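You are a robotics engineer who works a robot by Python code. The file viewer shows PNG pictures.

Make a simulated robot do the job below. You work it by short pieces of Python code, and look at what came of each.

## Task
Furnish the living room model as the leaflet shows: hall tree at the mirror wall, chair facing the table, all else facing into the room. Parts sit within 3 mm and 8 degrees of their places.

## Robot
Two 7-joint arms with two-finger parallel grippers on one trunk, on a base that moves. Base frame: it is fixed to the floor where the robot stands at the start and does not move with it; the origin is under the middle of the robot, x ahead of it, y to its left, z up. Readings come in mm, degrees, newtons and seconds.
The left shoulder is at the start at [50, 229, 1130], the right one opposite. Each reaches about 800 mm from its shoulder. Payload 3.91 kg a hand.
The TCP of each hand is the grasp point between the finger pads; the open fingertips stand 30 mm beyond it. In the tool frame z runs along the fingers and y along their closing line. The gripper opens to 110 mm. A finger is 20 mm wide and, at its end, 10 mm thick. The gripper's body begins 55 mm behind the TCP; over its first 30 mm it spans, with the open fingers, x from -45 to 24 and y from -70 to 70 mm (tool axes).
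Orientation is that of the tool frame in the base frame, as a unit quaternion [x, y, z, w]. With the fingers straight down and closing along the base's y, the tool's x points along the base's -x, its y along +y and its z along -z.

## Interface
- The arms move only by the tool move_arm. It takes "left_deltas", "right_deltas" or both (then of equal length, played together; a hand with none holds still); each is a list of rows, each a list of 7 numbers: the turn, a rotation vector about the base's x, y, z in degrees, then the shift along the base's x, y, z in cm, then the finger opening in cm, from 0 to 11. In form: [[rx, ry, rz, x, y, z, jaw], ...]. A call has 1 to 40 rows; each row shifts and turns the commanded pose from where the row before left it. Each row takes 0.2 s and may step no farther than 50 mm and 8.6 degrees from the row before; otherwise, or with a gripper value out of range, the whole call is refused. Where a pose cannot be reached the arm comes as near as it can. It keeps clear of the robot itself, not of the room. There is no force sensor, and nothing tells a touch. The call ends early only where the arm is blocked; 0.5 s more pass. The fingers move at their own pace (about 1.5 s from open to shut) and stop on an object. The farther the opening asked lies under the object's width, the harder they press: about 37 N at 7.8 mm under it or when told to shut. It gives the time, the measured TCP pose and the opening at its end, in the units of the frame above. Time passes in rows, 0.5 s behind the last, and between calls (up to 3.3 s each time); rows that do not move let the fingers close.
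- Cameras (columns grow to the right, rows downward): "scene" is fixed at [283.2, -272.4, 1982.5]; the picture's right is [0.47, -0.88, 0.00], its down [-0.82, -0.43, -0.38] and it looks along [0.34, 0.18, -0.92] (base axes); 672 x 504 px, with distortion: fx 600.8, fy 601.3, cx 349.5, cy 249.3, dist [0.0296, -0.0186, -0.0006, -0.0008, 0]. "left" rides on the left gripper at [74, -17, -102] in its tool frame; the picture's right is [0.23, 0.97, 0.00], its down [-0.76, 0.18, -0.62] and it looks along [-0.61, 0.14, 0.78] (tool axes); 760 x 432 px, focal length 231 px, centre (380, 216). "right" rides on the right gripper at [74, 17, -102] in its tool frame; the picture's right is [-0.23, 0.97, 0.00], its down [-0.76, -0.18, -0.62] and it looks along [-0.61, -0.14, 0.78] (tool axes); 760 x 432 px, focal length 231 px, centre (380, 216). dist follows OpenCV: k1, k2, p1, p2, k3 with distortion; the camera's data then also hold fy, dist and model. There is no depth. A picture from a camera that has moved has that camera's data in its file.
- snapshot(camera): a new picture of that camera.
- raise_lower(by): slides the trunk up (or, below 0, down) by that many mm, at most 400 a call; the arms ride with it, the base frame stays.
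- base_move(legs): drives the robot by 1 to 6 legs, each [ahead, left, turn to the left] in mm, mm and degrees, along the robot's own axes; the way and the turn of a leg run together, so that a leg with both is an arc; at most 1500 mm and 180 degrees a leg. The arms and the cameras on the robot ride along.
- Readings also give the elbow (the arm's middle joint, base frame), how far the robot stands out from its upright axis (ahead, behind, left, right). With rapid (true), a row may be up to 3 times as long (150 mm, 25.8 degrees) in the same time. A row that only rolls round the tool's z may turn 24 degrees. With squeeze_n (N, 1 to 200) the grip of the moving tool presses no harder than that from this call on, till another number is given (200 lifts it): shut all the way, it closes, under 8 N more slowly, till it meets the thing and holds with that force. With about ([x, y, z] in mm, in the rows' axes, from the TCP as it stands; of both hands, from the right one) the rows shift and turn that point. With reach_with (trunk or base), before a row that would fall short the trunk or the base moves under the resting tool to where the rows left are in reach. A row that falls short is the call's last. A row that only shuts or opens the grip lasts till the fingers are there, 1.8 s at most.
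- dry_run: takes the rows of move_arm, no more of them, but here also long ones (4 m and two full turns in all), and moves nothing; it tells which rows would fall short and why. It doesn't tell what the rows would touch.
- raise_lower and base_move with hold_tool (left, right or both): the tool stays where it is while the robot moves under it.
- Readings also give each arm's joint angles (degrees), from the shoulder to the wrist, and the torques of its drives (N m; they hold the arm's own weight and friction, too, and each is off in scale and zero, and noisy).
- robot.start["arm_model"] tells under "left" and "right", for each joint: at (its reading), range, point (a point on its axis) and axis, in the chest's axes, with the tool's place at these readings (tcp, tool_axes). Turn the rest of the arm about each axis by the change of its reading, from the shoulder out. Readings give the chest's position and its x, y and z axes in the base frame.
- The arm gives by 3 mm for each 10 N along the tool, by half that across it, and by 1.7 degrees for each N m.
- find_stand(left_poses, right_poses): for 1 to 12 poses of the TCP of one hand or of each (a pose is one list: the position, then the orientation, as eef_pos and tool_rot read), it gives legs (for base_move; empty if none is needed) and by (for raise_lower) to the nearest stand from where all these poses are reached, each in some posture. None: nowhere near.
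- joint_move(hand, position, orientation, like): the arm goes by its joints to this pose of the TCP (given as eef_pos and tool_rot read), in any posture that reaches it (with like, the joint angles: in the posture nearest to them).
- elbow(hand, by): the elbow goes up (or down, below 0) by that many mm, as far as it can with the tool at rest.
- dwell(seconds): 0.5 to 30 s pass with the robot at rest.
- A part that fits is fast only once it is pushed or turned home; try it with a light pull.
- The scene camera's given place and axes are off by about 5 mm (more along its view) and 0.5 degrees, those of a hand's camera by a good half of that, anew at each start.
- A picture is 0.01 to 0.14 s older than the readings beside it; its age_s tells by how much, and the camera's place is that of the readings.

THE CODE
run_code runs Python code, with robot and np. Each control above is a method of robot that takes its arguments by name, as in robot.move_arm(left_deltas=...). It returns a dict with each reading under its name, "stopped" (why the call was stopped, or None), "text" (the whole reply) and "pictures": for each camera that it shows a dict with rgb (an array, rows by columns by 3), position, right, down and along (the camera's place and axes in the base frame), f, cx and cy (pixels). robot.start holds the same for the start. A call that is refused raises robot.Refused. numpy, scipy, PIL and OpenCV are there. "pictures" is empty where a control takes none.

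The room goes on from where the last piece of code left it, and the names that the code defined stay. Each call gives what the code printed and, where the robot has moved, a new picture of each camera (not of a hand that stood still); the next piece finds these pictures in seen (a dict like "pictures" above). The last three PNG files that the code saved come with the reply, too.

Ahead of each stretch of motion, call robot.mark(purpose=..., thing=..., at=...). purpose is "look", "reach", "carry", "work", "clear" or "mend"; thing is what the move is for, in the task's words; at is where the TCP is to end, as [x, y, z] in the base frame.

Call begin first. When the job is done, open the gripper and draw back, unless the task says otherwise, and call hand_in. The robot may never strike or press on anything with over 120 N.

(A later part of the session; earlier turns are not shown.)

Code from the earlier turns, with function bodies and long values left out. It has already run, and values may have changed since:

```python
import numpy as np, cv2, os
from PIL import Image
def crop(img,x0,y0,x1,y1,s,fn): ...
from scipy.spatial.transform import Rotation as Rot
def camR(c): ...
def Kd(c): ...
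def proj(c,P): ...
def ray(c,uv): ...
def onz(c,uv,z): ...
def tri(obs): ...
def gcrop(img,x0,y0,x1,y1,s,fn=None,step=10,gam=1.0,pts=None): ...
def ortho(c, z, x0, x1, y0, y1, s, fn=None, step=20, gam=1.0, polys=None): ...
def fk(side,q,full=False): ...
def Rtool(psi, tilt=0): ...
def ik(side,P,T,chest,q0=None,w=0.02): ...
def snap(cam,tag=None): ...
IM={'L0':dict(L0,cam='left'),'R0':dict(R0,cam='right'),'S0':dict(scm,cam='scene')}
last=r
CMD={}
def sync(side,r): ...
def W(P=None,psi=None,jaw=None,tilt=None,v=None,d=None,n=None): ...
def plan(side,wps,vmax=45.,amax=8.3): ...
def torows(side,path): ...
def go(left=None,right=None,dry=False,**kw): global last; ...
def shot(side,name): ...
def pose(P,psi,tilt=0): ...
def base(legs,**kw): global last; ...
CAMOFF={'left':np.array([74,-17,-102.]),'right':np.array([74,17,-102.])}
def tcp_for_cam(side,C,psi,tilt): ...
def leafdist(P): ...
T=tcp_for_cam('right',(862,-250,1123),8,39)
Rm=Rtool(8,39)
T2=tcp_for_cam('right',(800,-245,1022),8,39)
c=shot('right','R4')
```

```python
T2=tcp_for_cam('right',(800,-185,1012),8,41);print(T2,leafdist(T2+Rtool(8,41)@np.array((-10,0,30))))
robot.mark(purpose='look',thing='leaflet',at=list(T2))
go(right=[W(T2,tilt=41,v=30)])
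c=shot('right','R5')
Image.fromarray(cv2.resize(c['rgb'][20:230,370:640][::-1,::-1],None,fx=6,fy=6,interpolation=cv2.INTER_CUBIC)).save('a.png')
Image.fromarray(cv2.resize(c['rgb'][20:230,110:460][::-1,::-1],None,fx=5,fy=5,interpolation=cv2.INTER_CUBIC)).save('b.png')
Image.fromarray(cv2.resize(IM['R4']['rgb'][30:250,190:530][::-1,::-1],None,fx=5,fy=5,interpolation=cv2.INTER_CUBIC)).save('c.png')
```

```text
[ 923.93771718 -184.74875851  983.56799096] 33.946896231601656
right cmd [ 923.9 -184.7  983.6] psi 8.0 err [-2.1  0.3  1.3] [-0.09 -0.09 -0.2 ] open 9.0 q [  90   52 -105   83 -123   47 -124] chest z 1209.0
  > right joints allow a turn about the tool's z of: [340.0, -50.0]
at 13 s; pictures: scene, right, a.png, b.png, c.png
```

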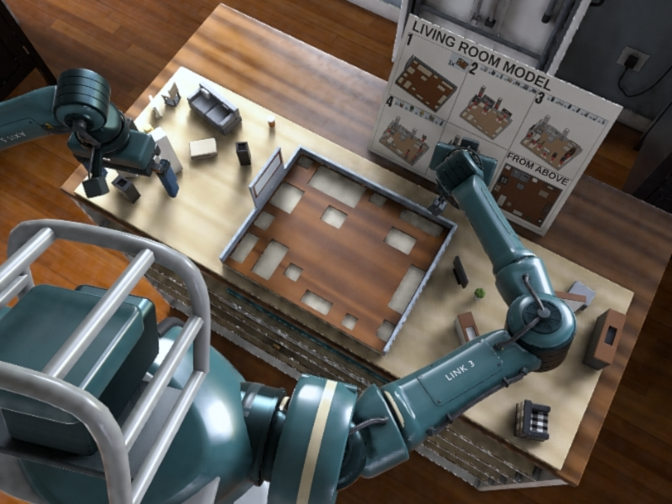

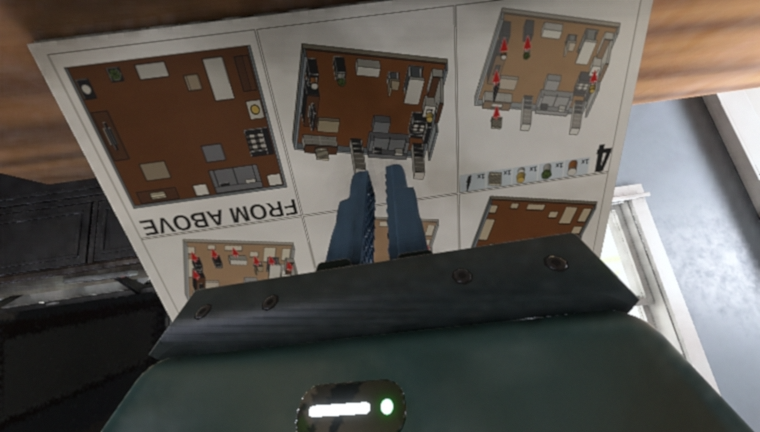

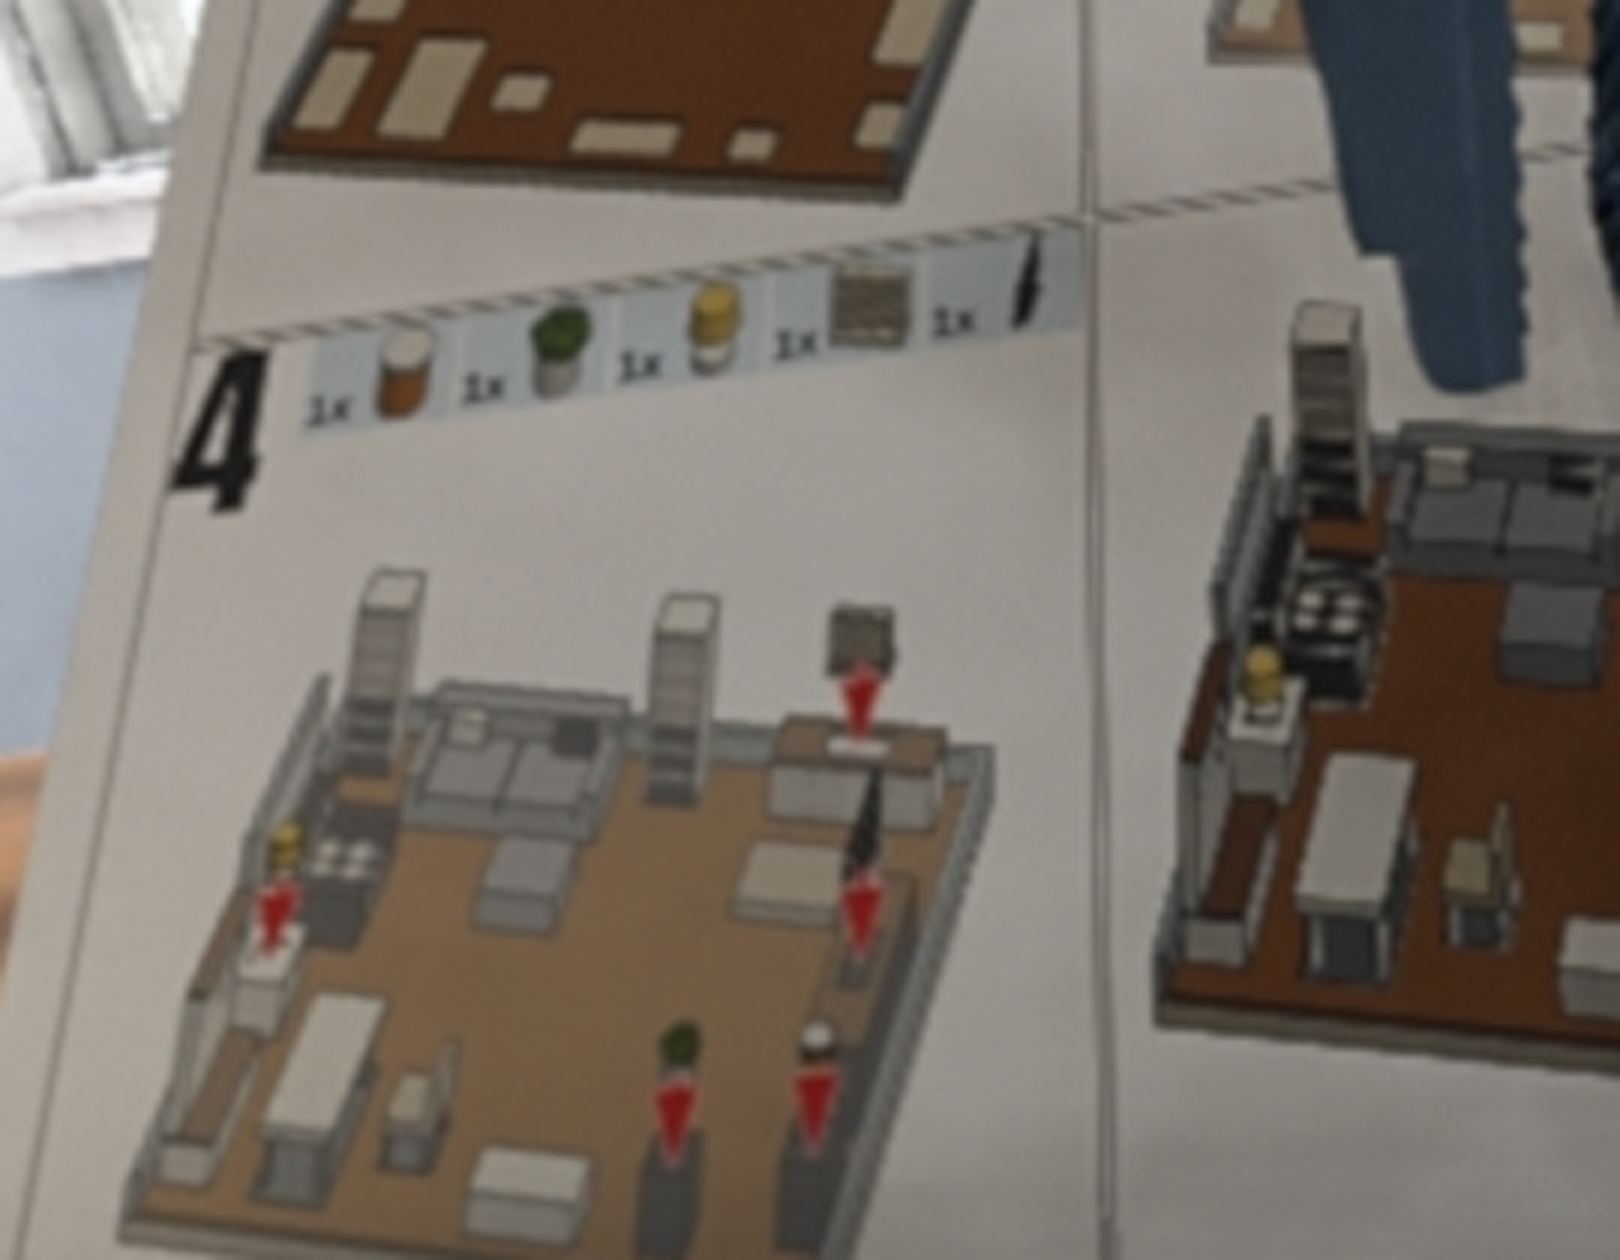

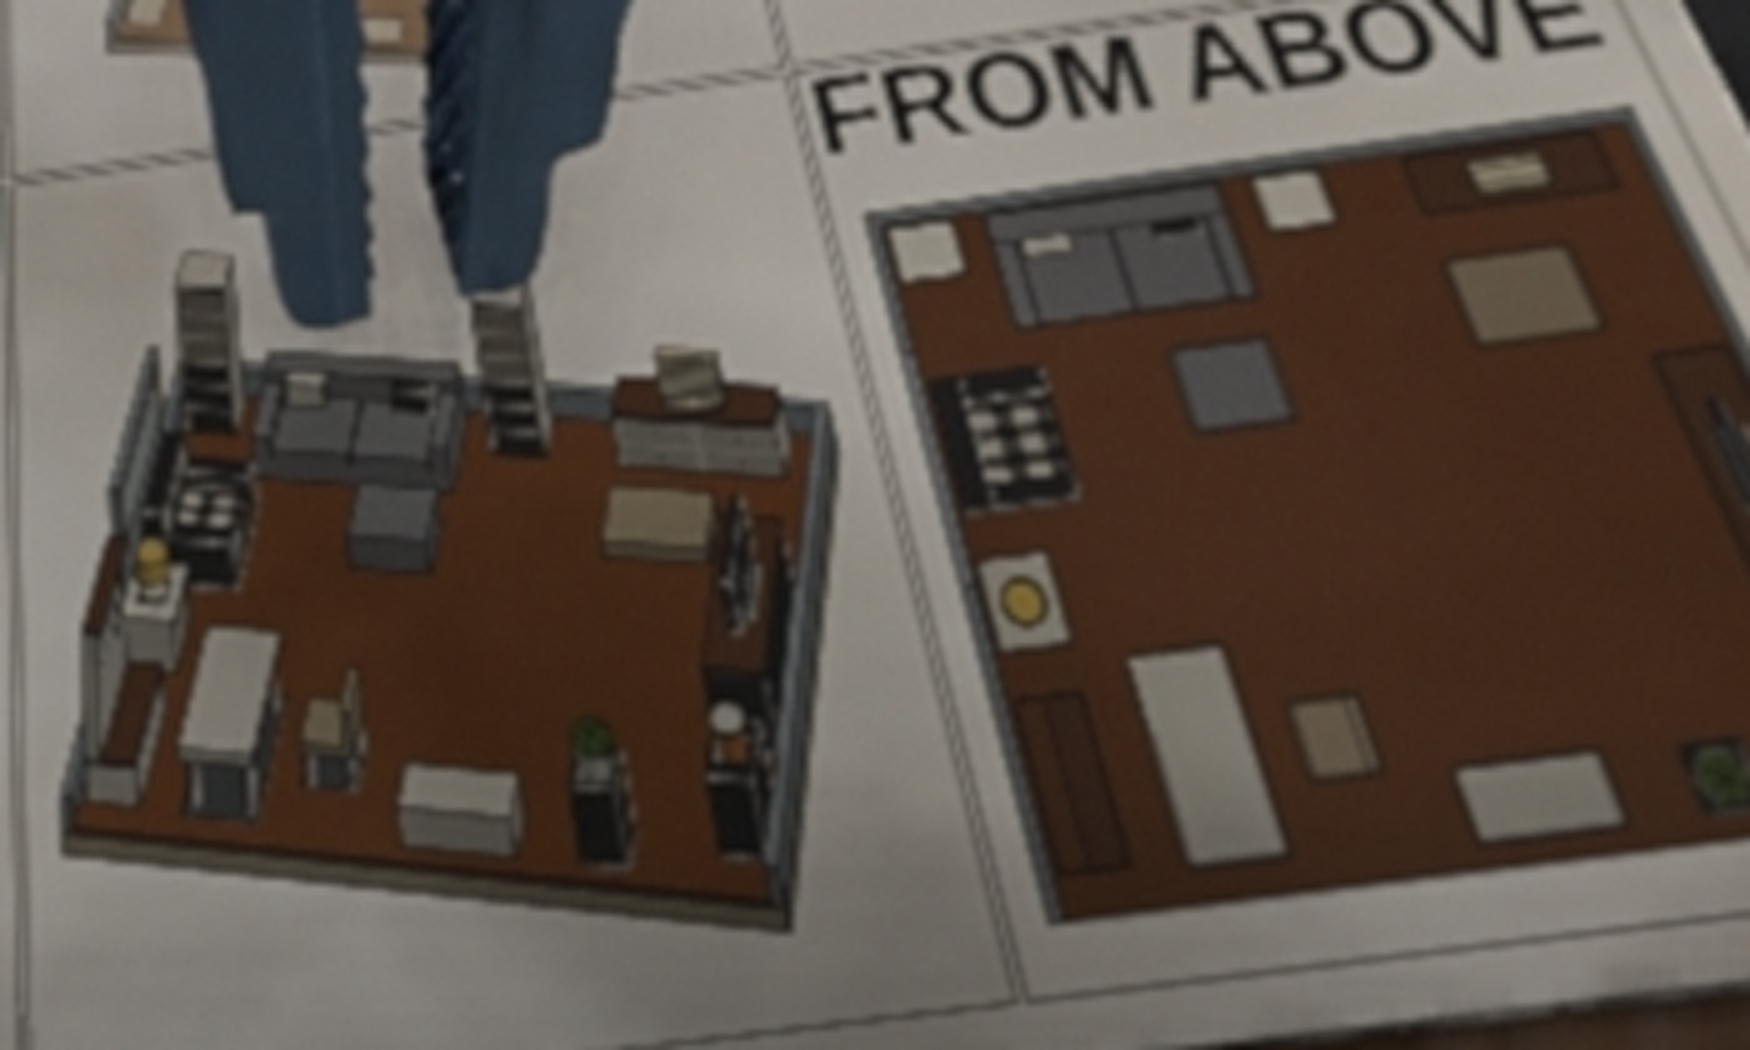

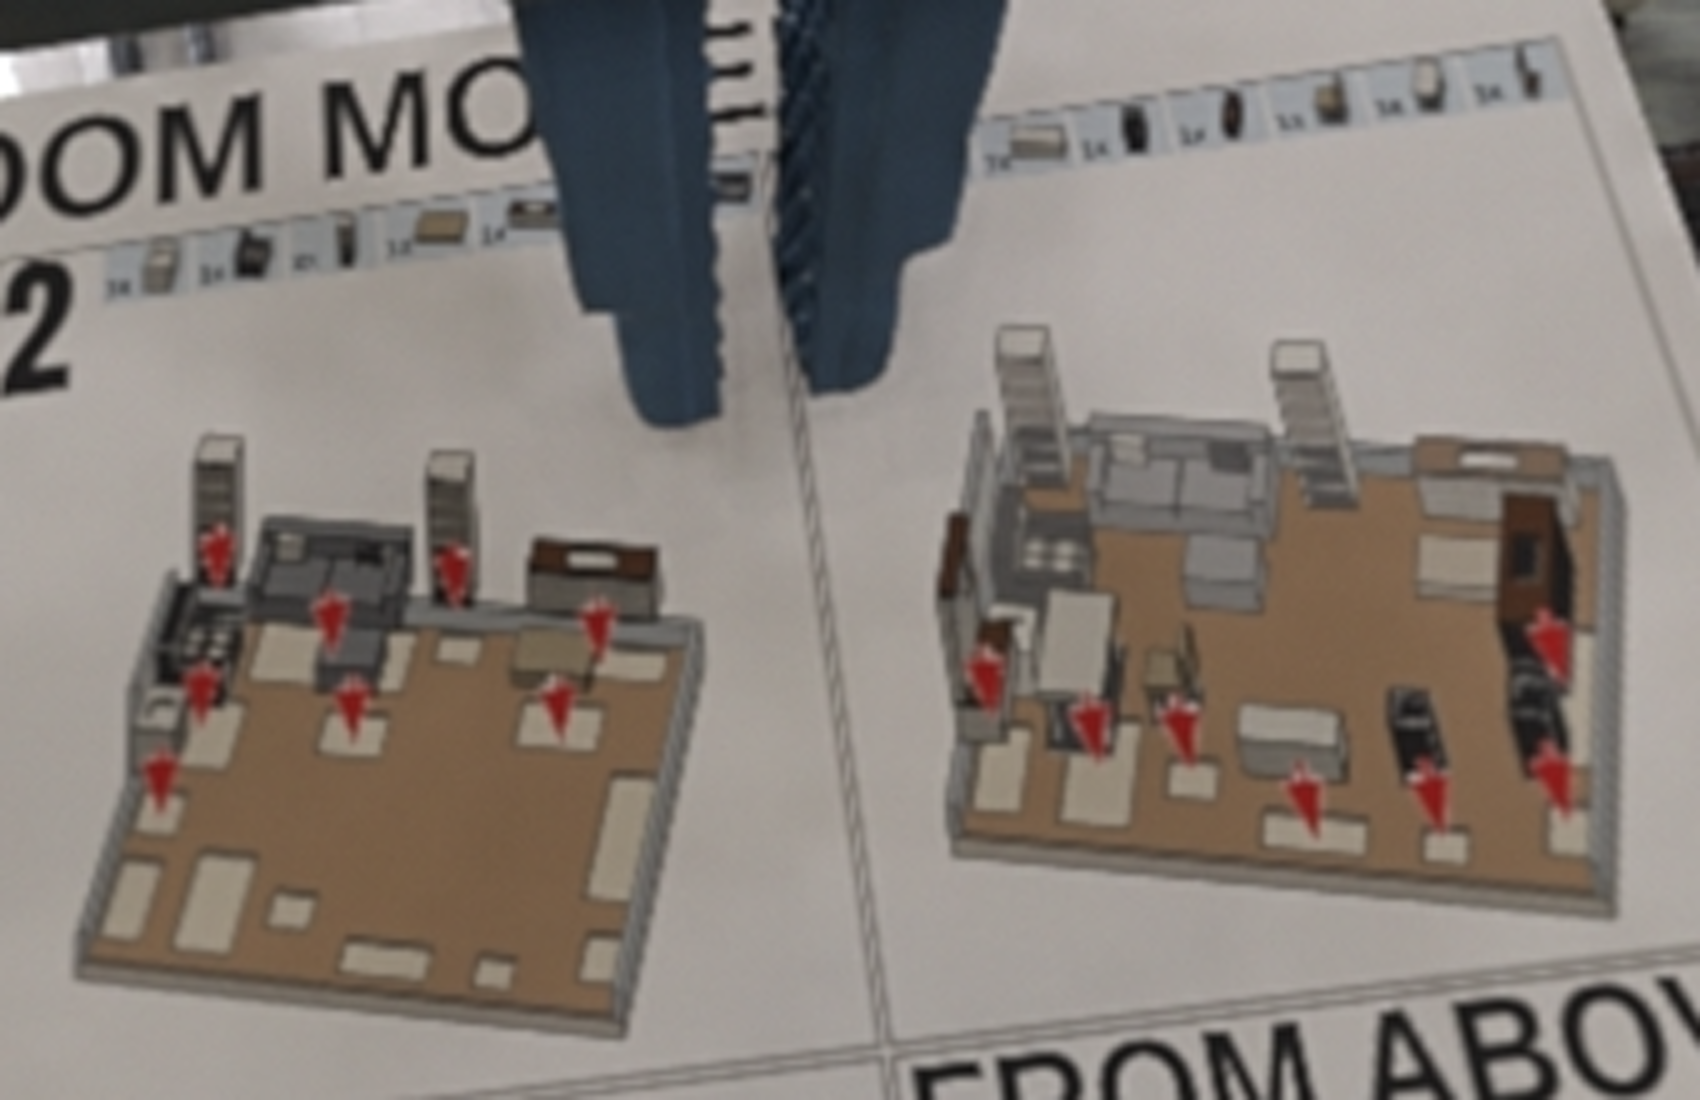

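```python
ims=[snap('right')['rgb'].astype(np.float32) for i in range(6)]
m=np.mean(ims,0)
def enh(o,g=150.,s=6): 
    o=o+0.7*(o-cv2.GaussianBlur(o,(0,0),s)); return np.clip(255*(np.clip(o,0,255)/g)**0.8,0,255).astype(np.uint8)
Image.fromarray(enh(cv2.resize(m[35:185,285:455][::-1,::-1],None,fx=10,fy=10,interpolation=cv2.INTER_LANCZOS4),s=9)).save('a.png')
Hm=cv2.getPerspectiveTransform(np.float32([(286.5,186.5),(133,208),(66,68),(249,45)]),np.float32([(50,50),(1500,50),(1500,1230),(50,1230)]))
Image.fromarray(enh(cv2.warpPerspective(m,Hm,(1550,1280),flags=cv2.INTER_LANCZOS4))).save('b.png')
Image.fromarray(enh(cv2.resize(m[0:195,455:625][::-1,::-1],None,fx=8,fy=8,interpolation=cv2.INTER_LANCZOS4),s=8)).save('c.png')
```

```text
at 13 s; pictures: a.png, b.png, c.png
```

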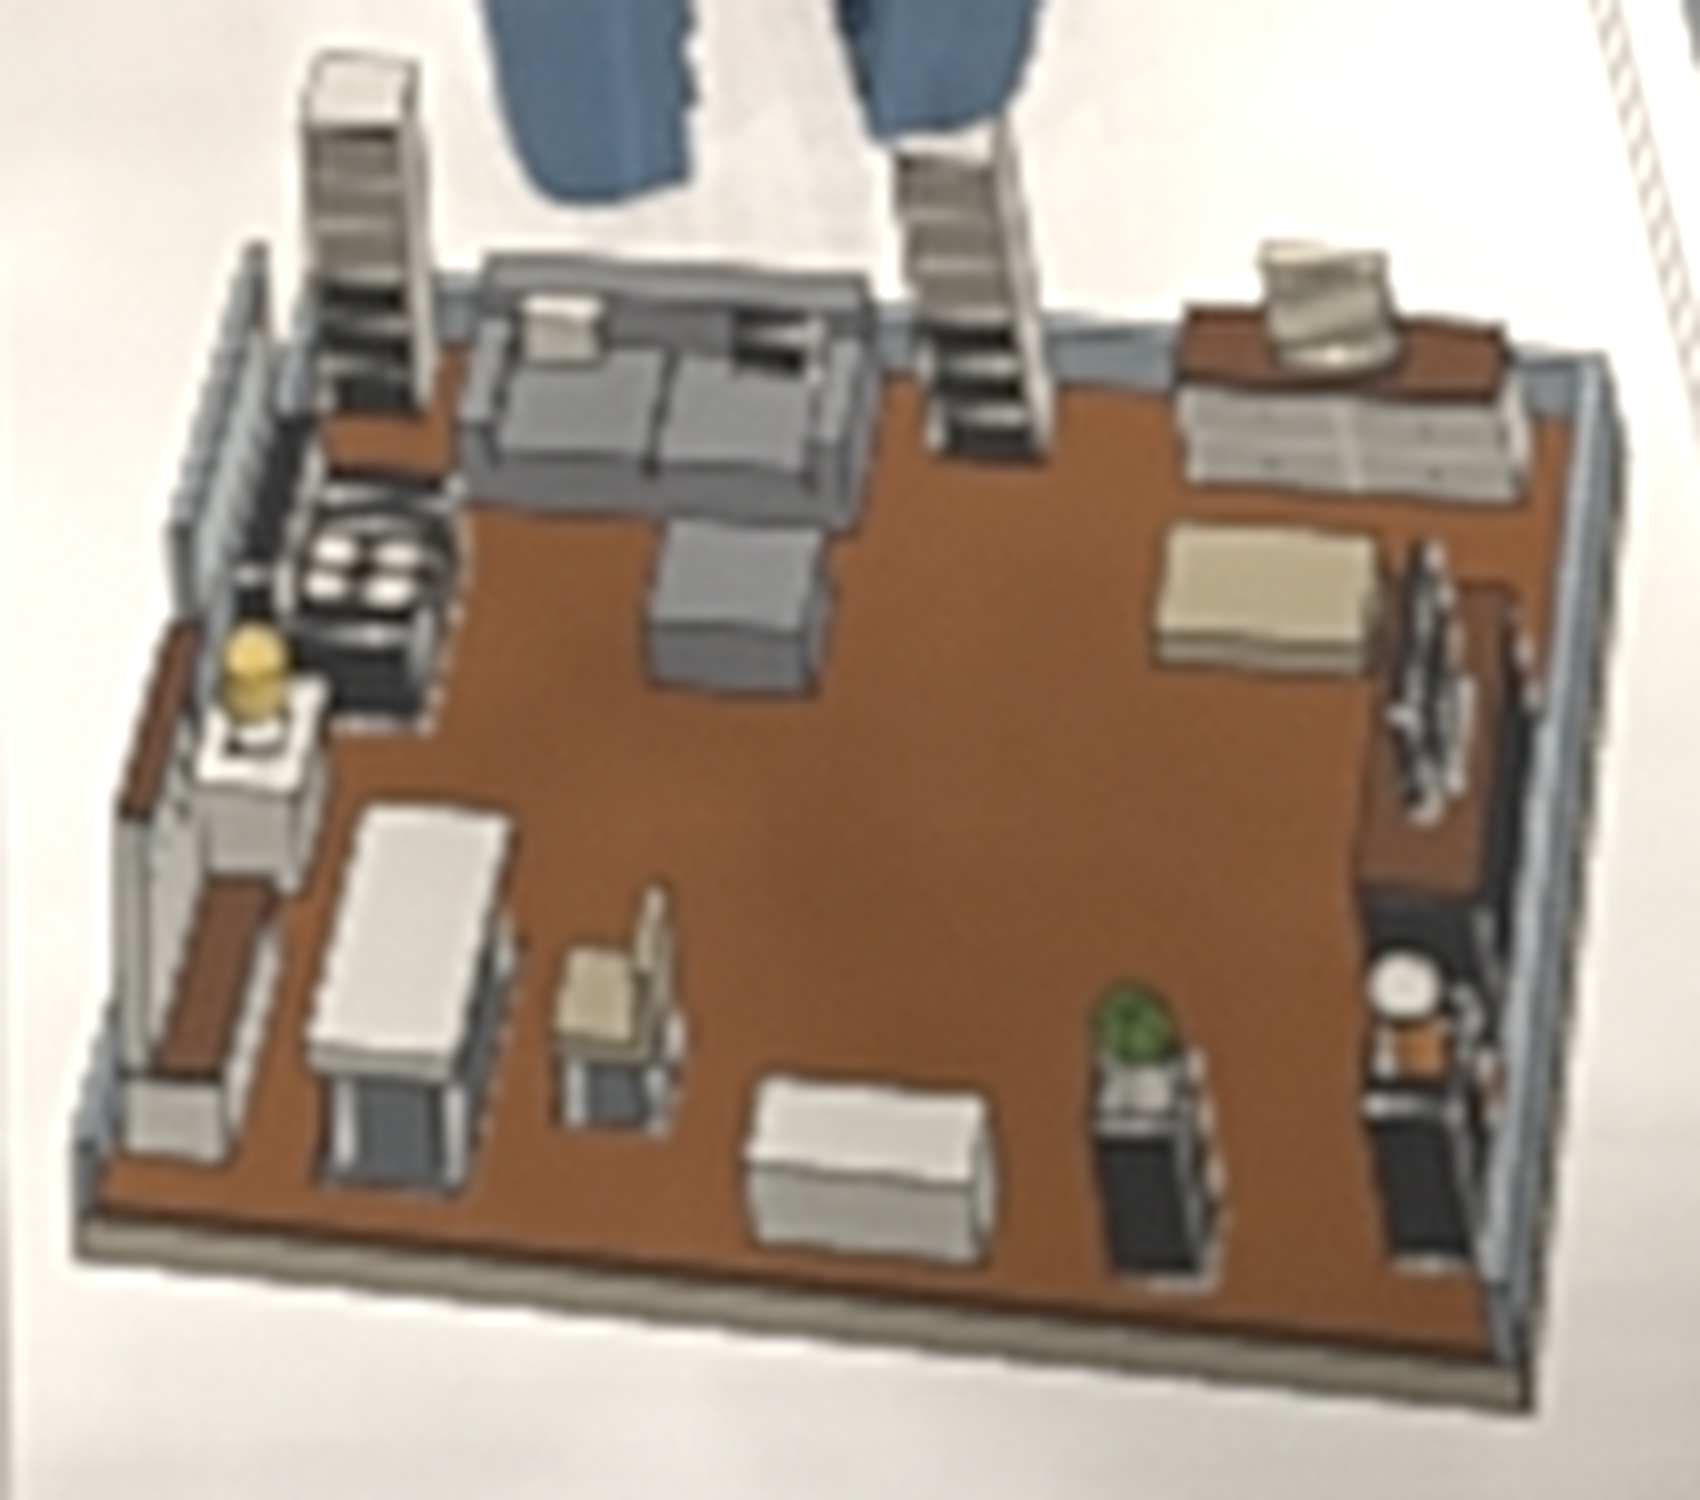

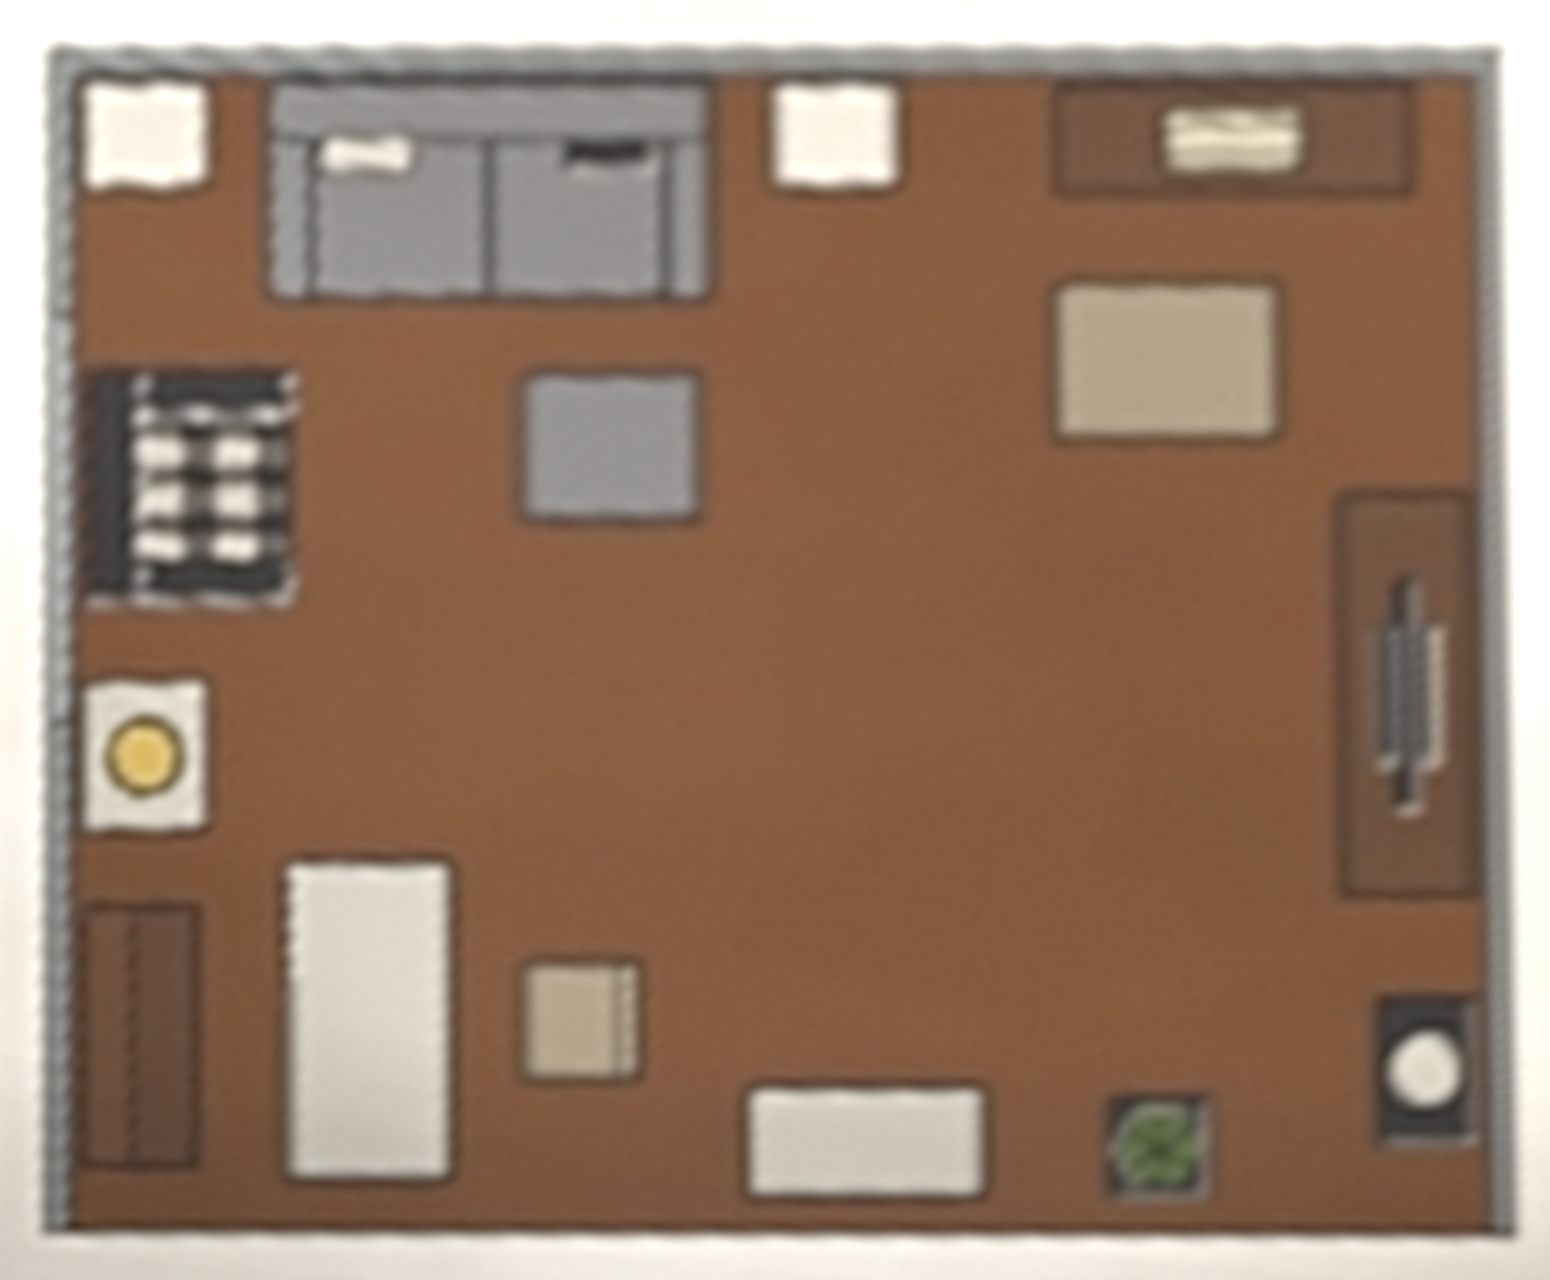

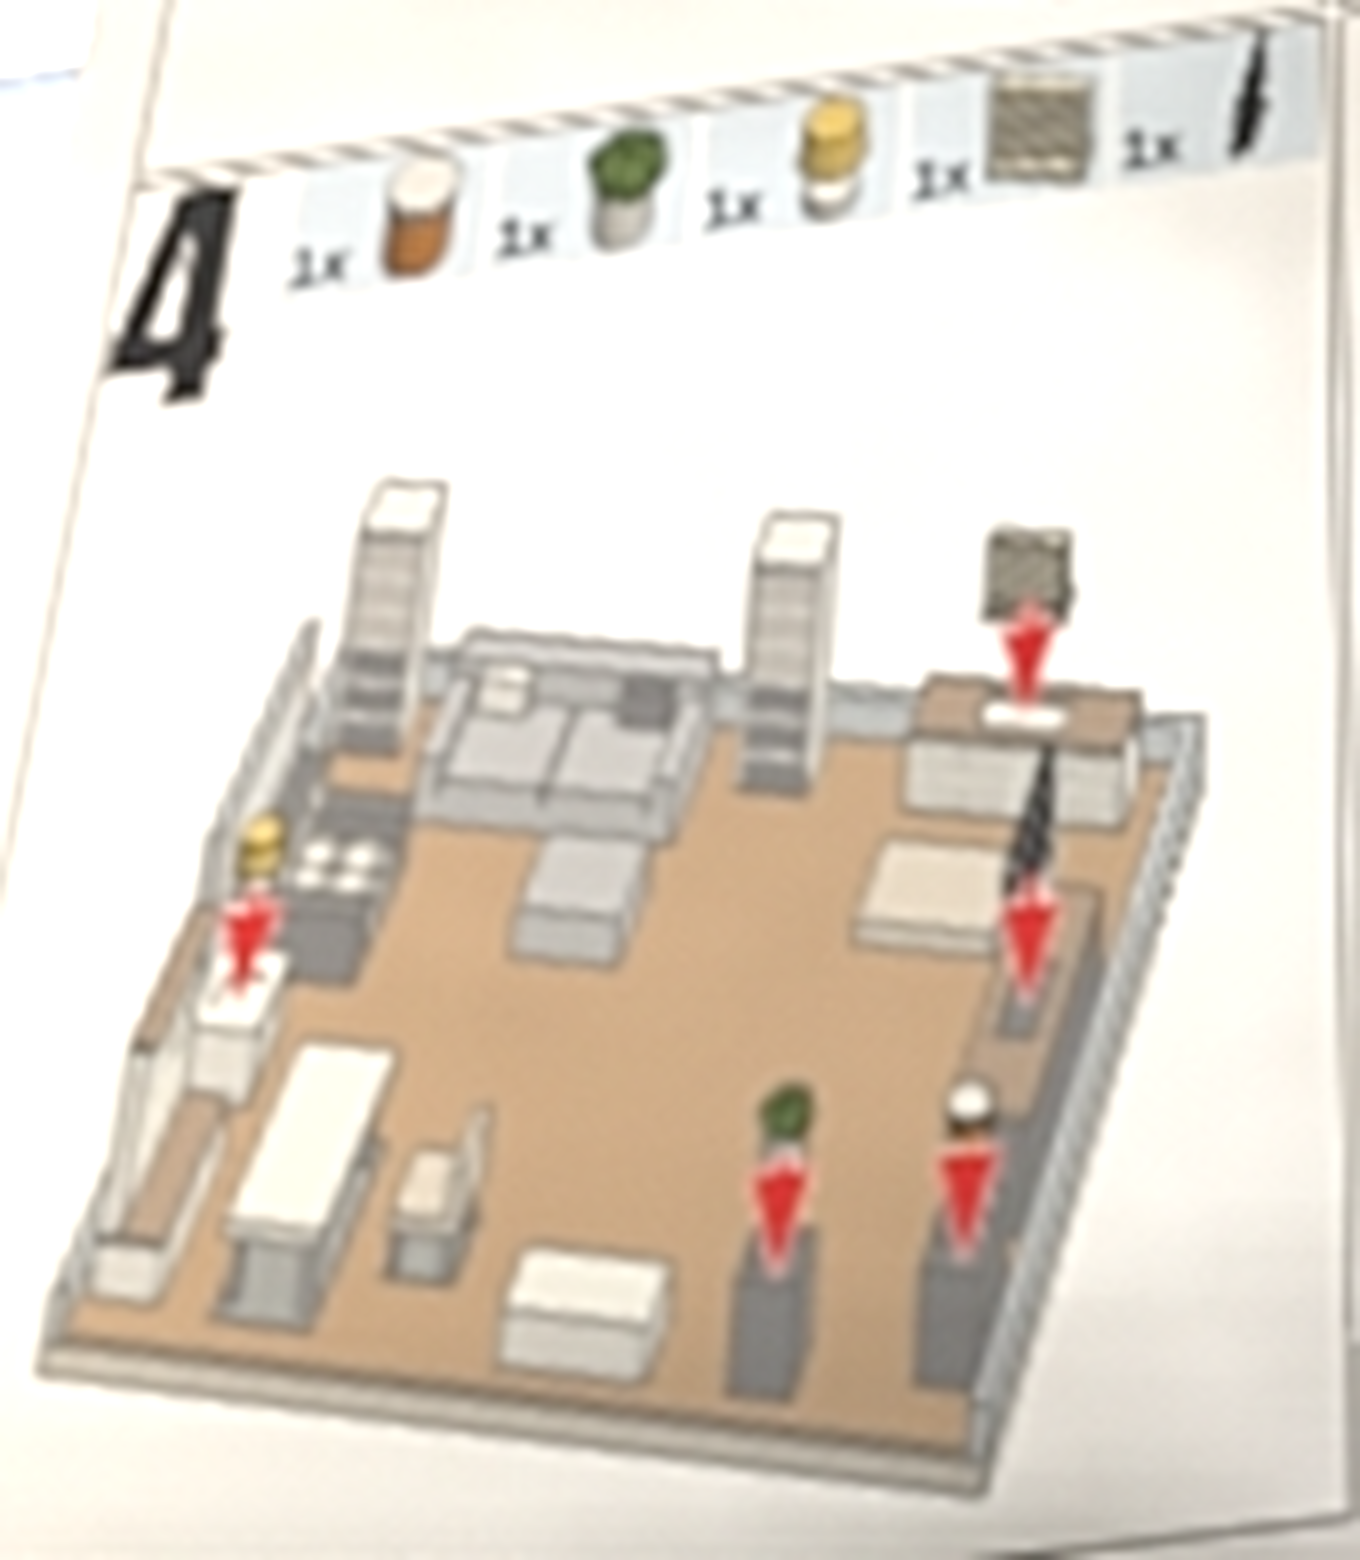

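```python
robot.mark(purpose='reach',thing='bookcase',at=[690,-420,1045])
go(right=[W((850,-175,1015),tilt=25,psi=4,jaw=30),W((745,-150,1030),tilt=0,psi=-5,jaw=60)])
shot('right','R6')
go(right=[W((720,-380,1045),psi=-95,jaw=70)])
shot('right','R7')
go(right=[W((690,-420,1045),psi=-185)])
shot('right','R8')
for n,f in (('R6','a'),('R7','b'),('R8','c')):
    gcrop(IM[n]['rgb'],0,0,760,290,2,f+'.png',step=20)
```

```text
right cmd [ 745. -150. 1030.] psi -5.0 err [0.5 1.5 3.6] [-0.11  0.12  0.19] open 59.8 q [  99   52 -100   98  -85   86 -115] chest z 1212.9
  > right joints allow a turn about the tool's z of: [290.0, -50.0]
right cmd [ 720. -380. 1045.] psi -95.0 err [-0.6  0.4  2.7] [ 0.32 -0.01 -0.11] open 69.8 q [102  85 -99  99 -88  93 -55] chest z 1214.0
  > right joints allow a turn about the tool's z of: [220.0, -110.0]
right cmd [ 690. -420. 1045.] psi -185.0 err [-0.5  0.5  1.3] [ 0.23 -0.01 -0.16] open 69.8 q [ 98  92 -93 102 -89  95  30] chest z 1209.4
  > right joints allow a turn about the tool's z of: [140.0, -200.0]
at 20 s; pictures: scene, right, a.png, b.png, c.png
```

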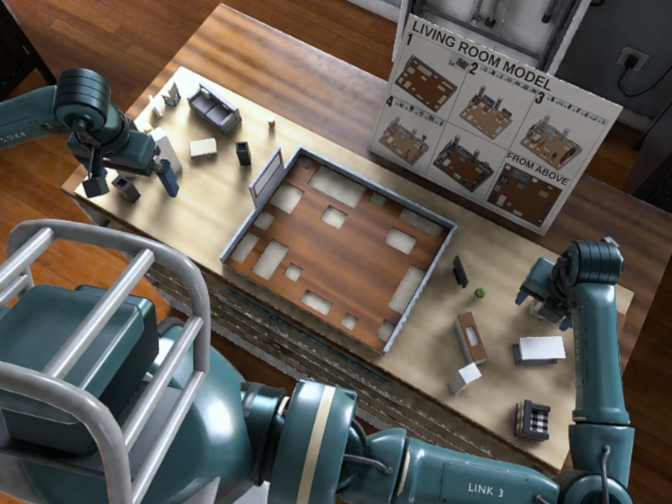

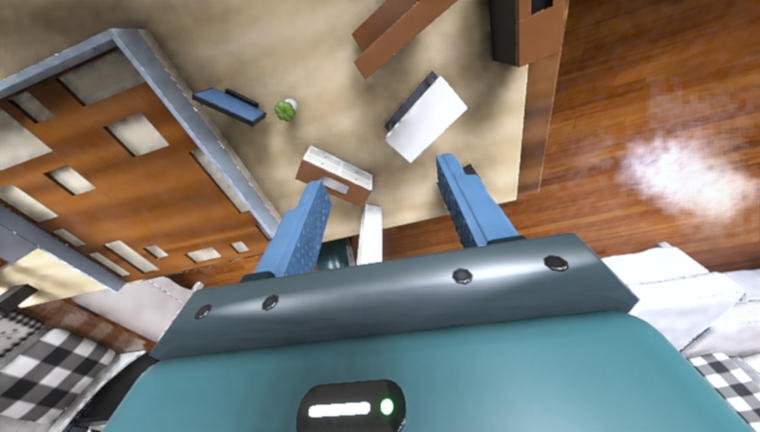

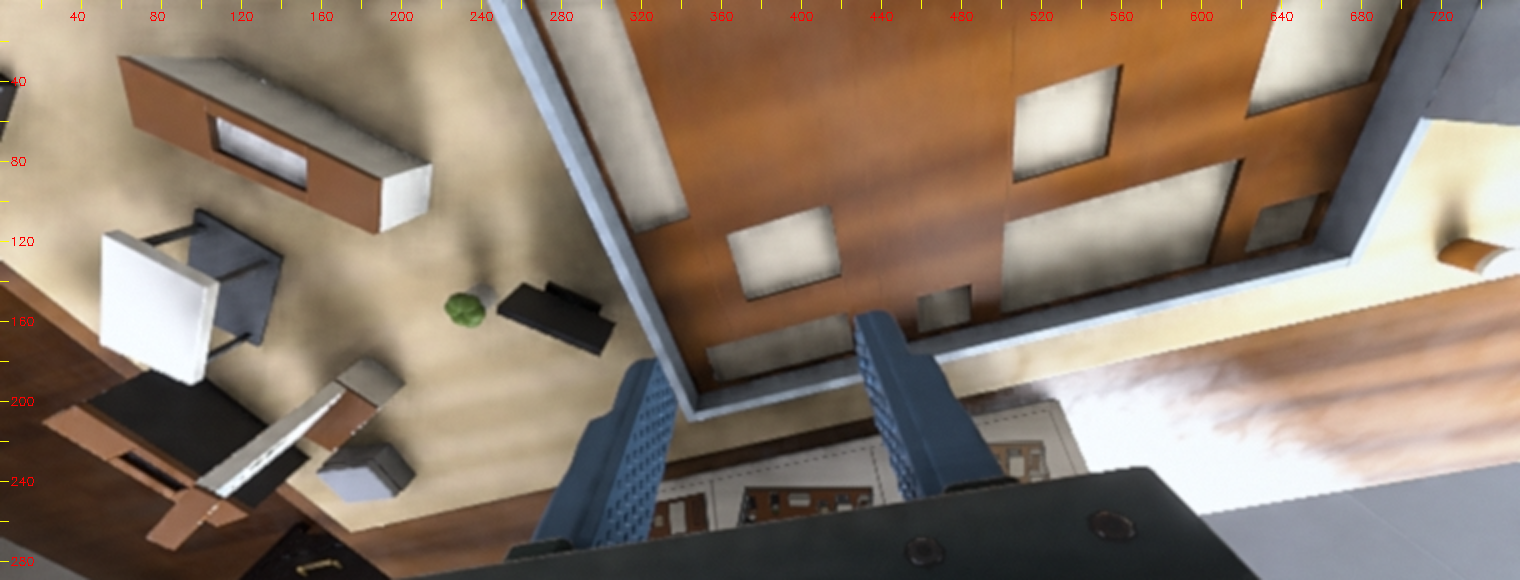

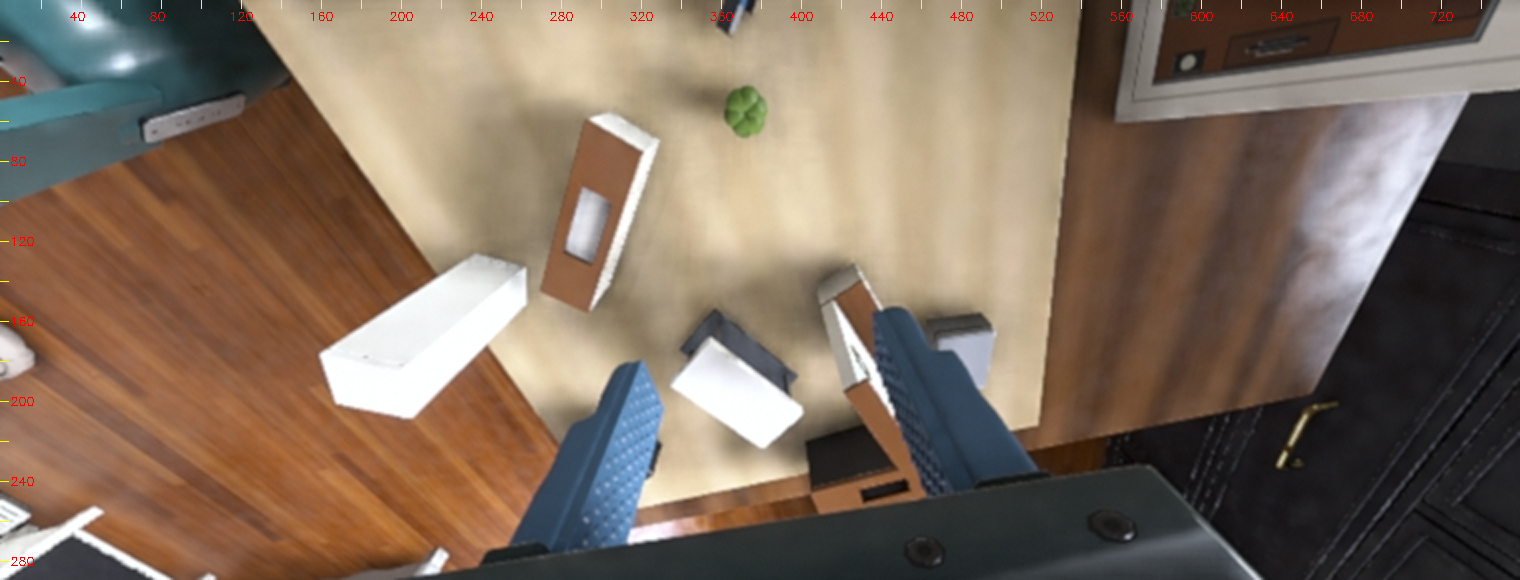

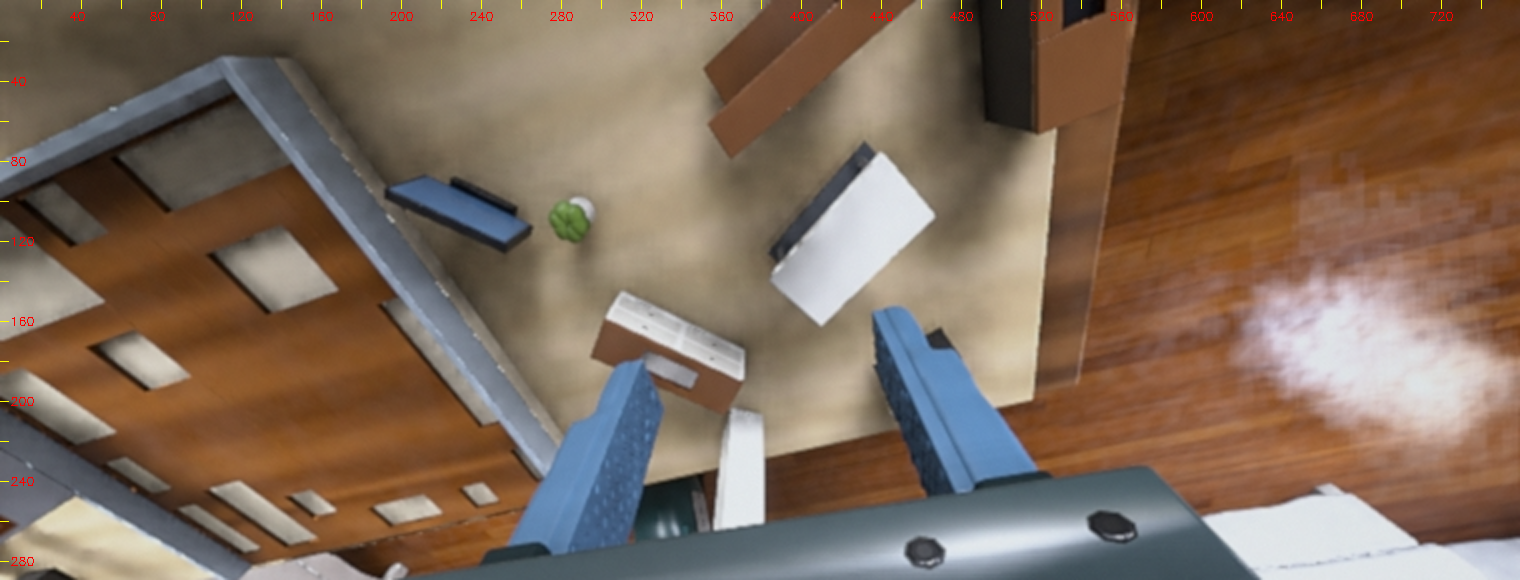

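```python
for n,c in IM.items():
    if c['cam']=='scene': continue
    if 'cmdR' in c:
        Rq=Rot.from_quat(c['quat']).as_matrix()
        print(n,'cam in tool(read)',(Rq.T@(c['position']-c['tcp'])).round(1),'cam in tool(cmd)',(c['cmdR'].T@(c['position']-c['cmdP'])).round(1),'rot',np.degrees(Rot.from_matrix(Rq.T@camR(c).T).as_rotvec()).round(2),np.degrees(Rot.from_matrix(c['cmdR'].T@camR(c).T).as_rotvec()).round(2))
    else: print(n,c['position'],c['right'],c['along'])
print(snap('right')['position'],snap('right')['position'],snap('left')['position'],IM['L3']['position'],last['left_eef_pos'])
print(last['text'])
```

```text
L0 [ 306.4  154.8 1178.5] [-2.296e-01  9.733e-01 -3.000e-04] [ 0.6059  0.1426 -0.7827]
R0 [ 307.1 -152.2 1304.4] [ 2.258e-01  9.741e-01 -3.000e-04] [ 0.6077 -0.141  -0.7816]
L1 [ 308.   154.8 1256.4] [-0.2283  0.9736  0.0018] [ 0.6056  0.1435 -0.7827]
R1 [ 307.2 -151.9 1384.4] [ 0.2278  0.9738 -0.0018] [ 0.604  -0.1427 -0.7841]
L2 [ 522.9  134.7 1258.8] [-2.281e-01  9.737e-01 -8.000e-04] [ 0.6075  0.1417 -0.7816]
R2 [ 521.9 -170.6 1384.9] [ 2.284e-01  9.736e-01 -4.000e-04] [ 0.6071 -0.1428 -0.7817]
L3 cam in tool(read) [  74.   -15.4 -103.3] cam in tool(cmd) [  73.8  -15.2 -103.4] rot [-32.5  -25.87  73.71] [-32.34 -25.83  73.71]
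R3 cam in tool(read) [  73.7   18.1 -101.7] cam in tool(cmd) [  73.5   18.1 -101.8] rot [-27.4  -34.63  98.84] [-27.29 -34.55  98.86]
R4 cam in tool(read) [  73.2   16.9 -101.8] cam in tool(cmd) [  72.9   18.2 -103.3] rot [-27.36 -34.53  98.74] [-27.09 -34.43  98.84]
R5 cam in tool(read) [  74.3   16.4 -102.2] cam in tool(cmd) [  75.1   17.5 -104.4] rot [-27.48 -34.52  98.78] [-27.38 -34.78  98.77]
R6 cam in tool(read) [  73.6   17.5 -103. ] cam in tool(cmd) [  73.1   19.  -106.7] rot [-27.3  -34.47  98.89] [-27.16 -34.43  98.68]
R7 cam in tool(read) [  73.8   16.7 -101.9] cam in tool(cmd) [  73.5   16.3 -105. ] rot [-27.42 -34.51  98.73] [-27.1  -34.33  98.87]
R8 cam in tool(read) [  74.3   17.3 -103. ] cam in tool(cmd) [  73.7   17.4 -104.2] rot [-27.46 -34.41  98.88] [-27.27 -34.66  98.95]
[ 761.9 -443.8 1149.2] [ 761.9 -443.8 1149.2] [ 472.4  209.4 1259.2] [ 471.   209.5 1258.2] [536.6, 244.8, 1154.0]
clock: 20.4
left_eef_pos: [536.6, 244.8, 1154.0]
left_tool_rot: [-0.132, 0.991, 0.0, -0.001]
left_opening: 110.0
left_joint angles: [93.8, 44.4, -67.6, 115.0, -76.3, 111.3, -106.1]
left_joint torques: [11.14, 0.06, 5.88, -1.25, -0.12, 0.08, -0.01]
left_elbow: [379.3, 472.7, 1231.9]
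right_eef_pos: [689.5, -419.5, 1046.3]
right_tool_rot: [0.999, -0.045, 0.0, -0.002]
right_opening: 69.8
right_joint angles: [98.3, 92.5, -93.0, 101.9, -89.2, 95.3, 29.7]
right_joint torques: [5.1, -1.65, 5.7, -0.54, -0.13, -0.12, -0.01]
right_elbow: [409.8, -525.2, 1207.6]
right joints allow a turn about the tool's z of: [140.0, -200.0]
trunk travel left (down, up): [-431.0, 72.0]
robot x, y, heading: [215.2, -20.0, 14.9]
stands out: [444.0, 295.0, 500.0, 590.0]
chest position: [214.5, -20.3, 1209.4]
chest axes: [[0.9657, 0.2595, 0.0002], [-0.2595, 0.9657, 0.0], [-0.0002, 0.0, 1.0]]
at 20 s; pictures: none, as the robot has not moved
```

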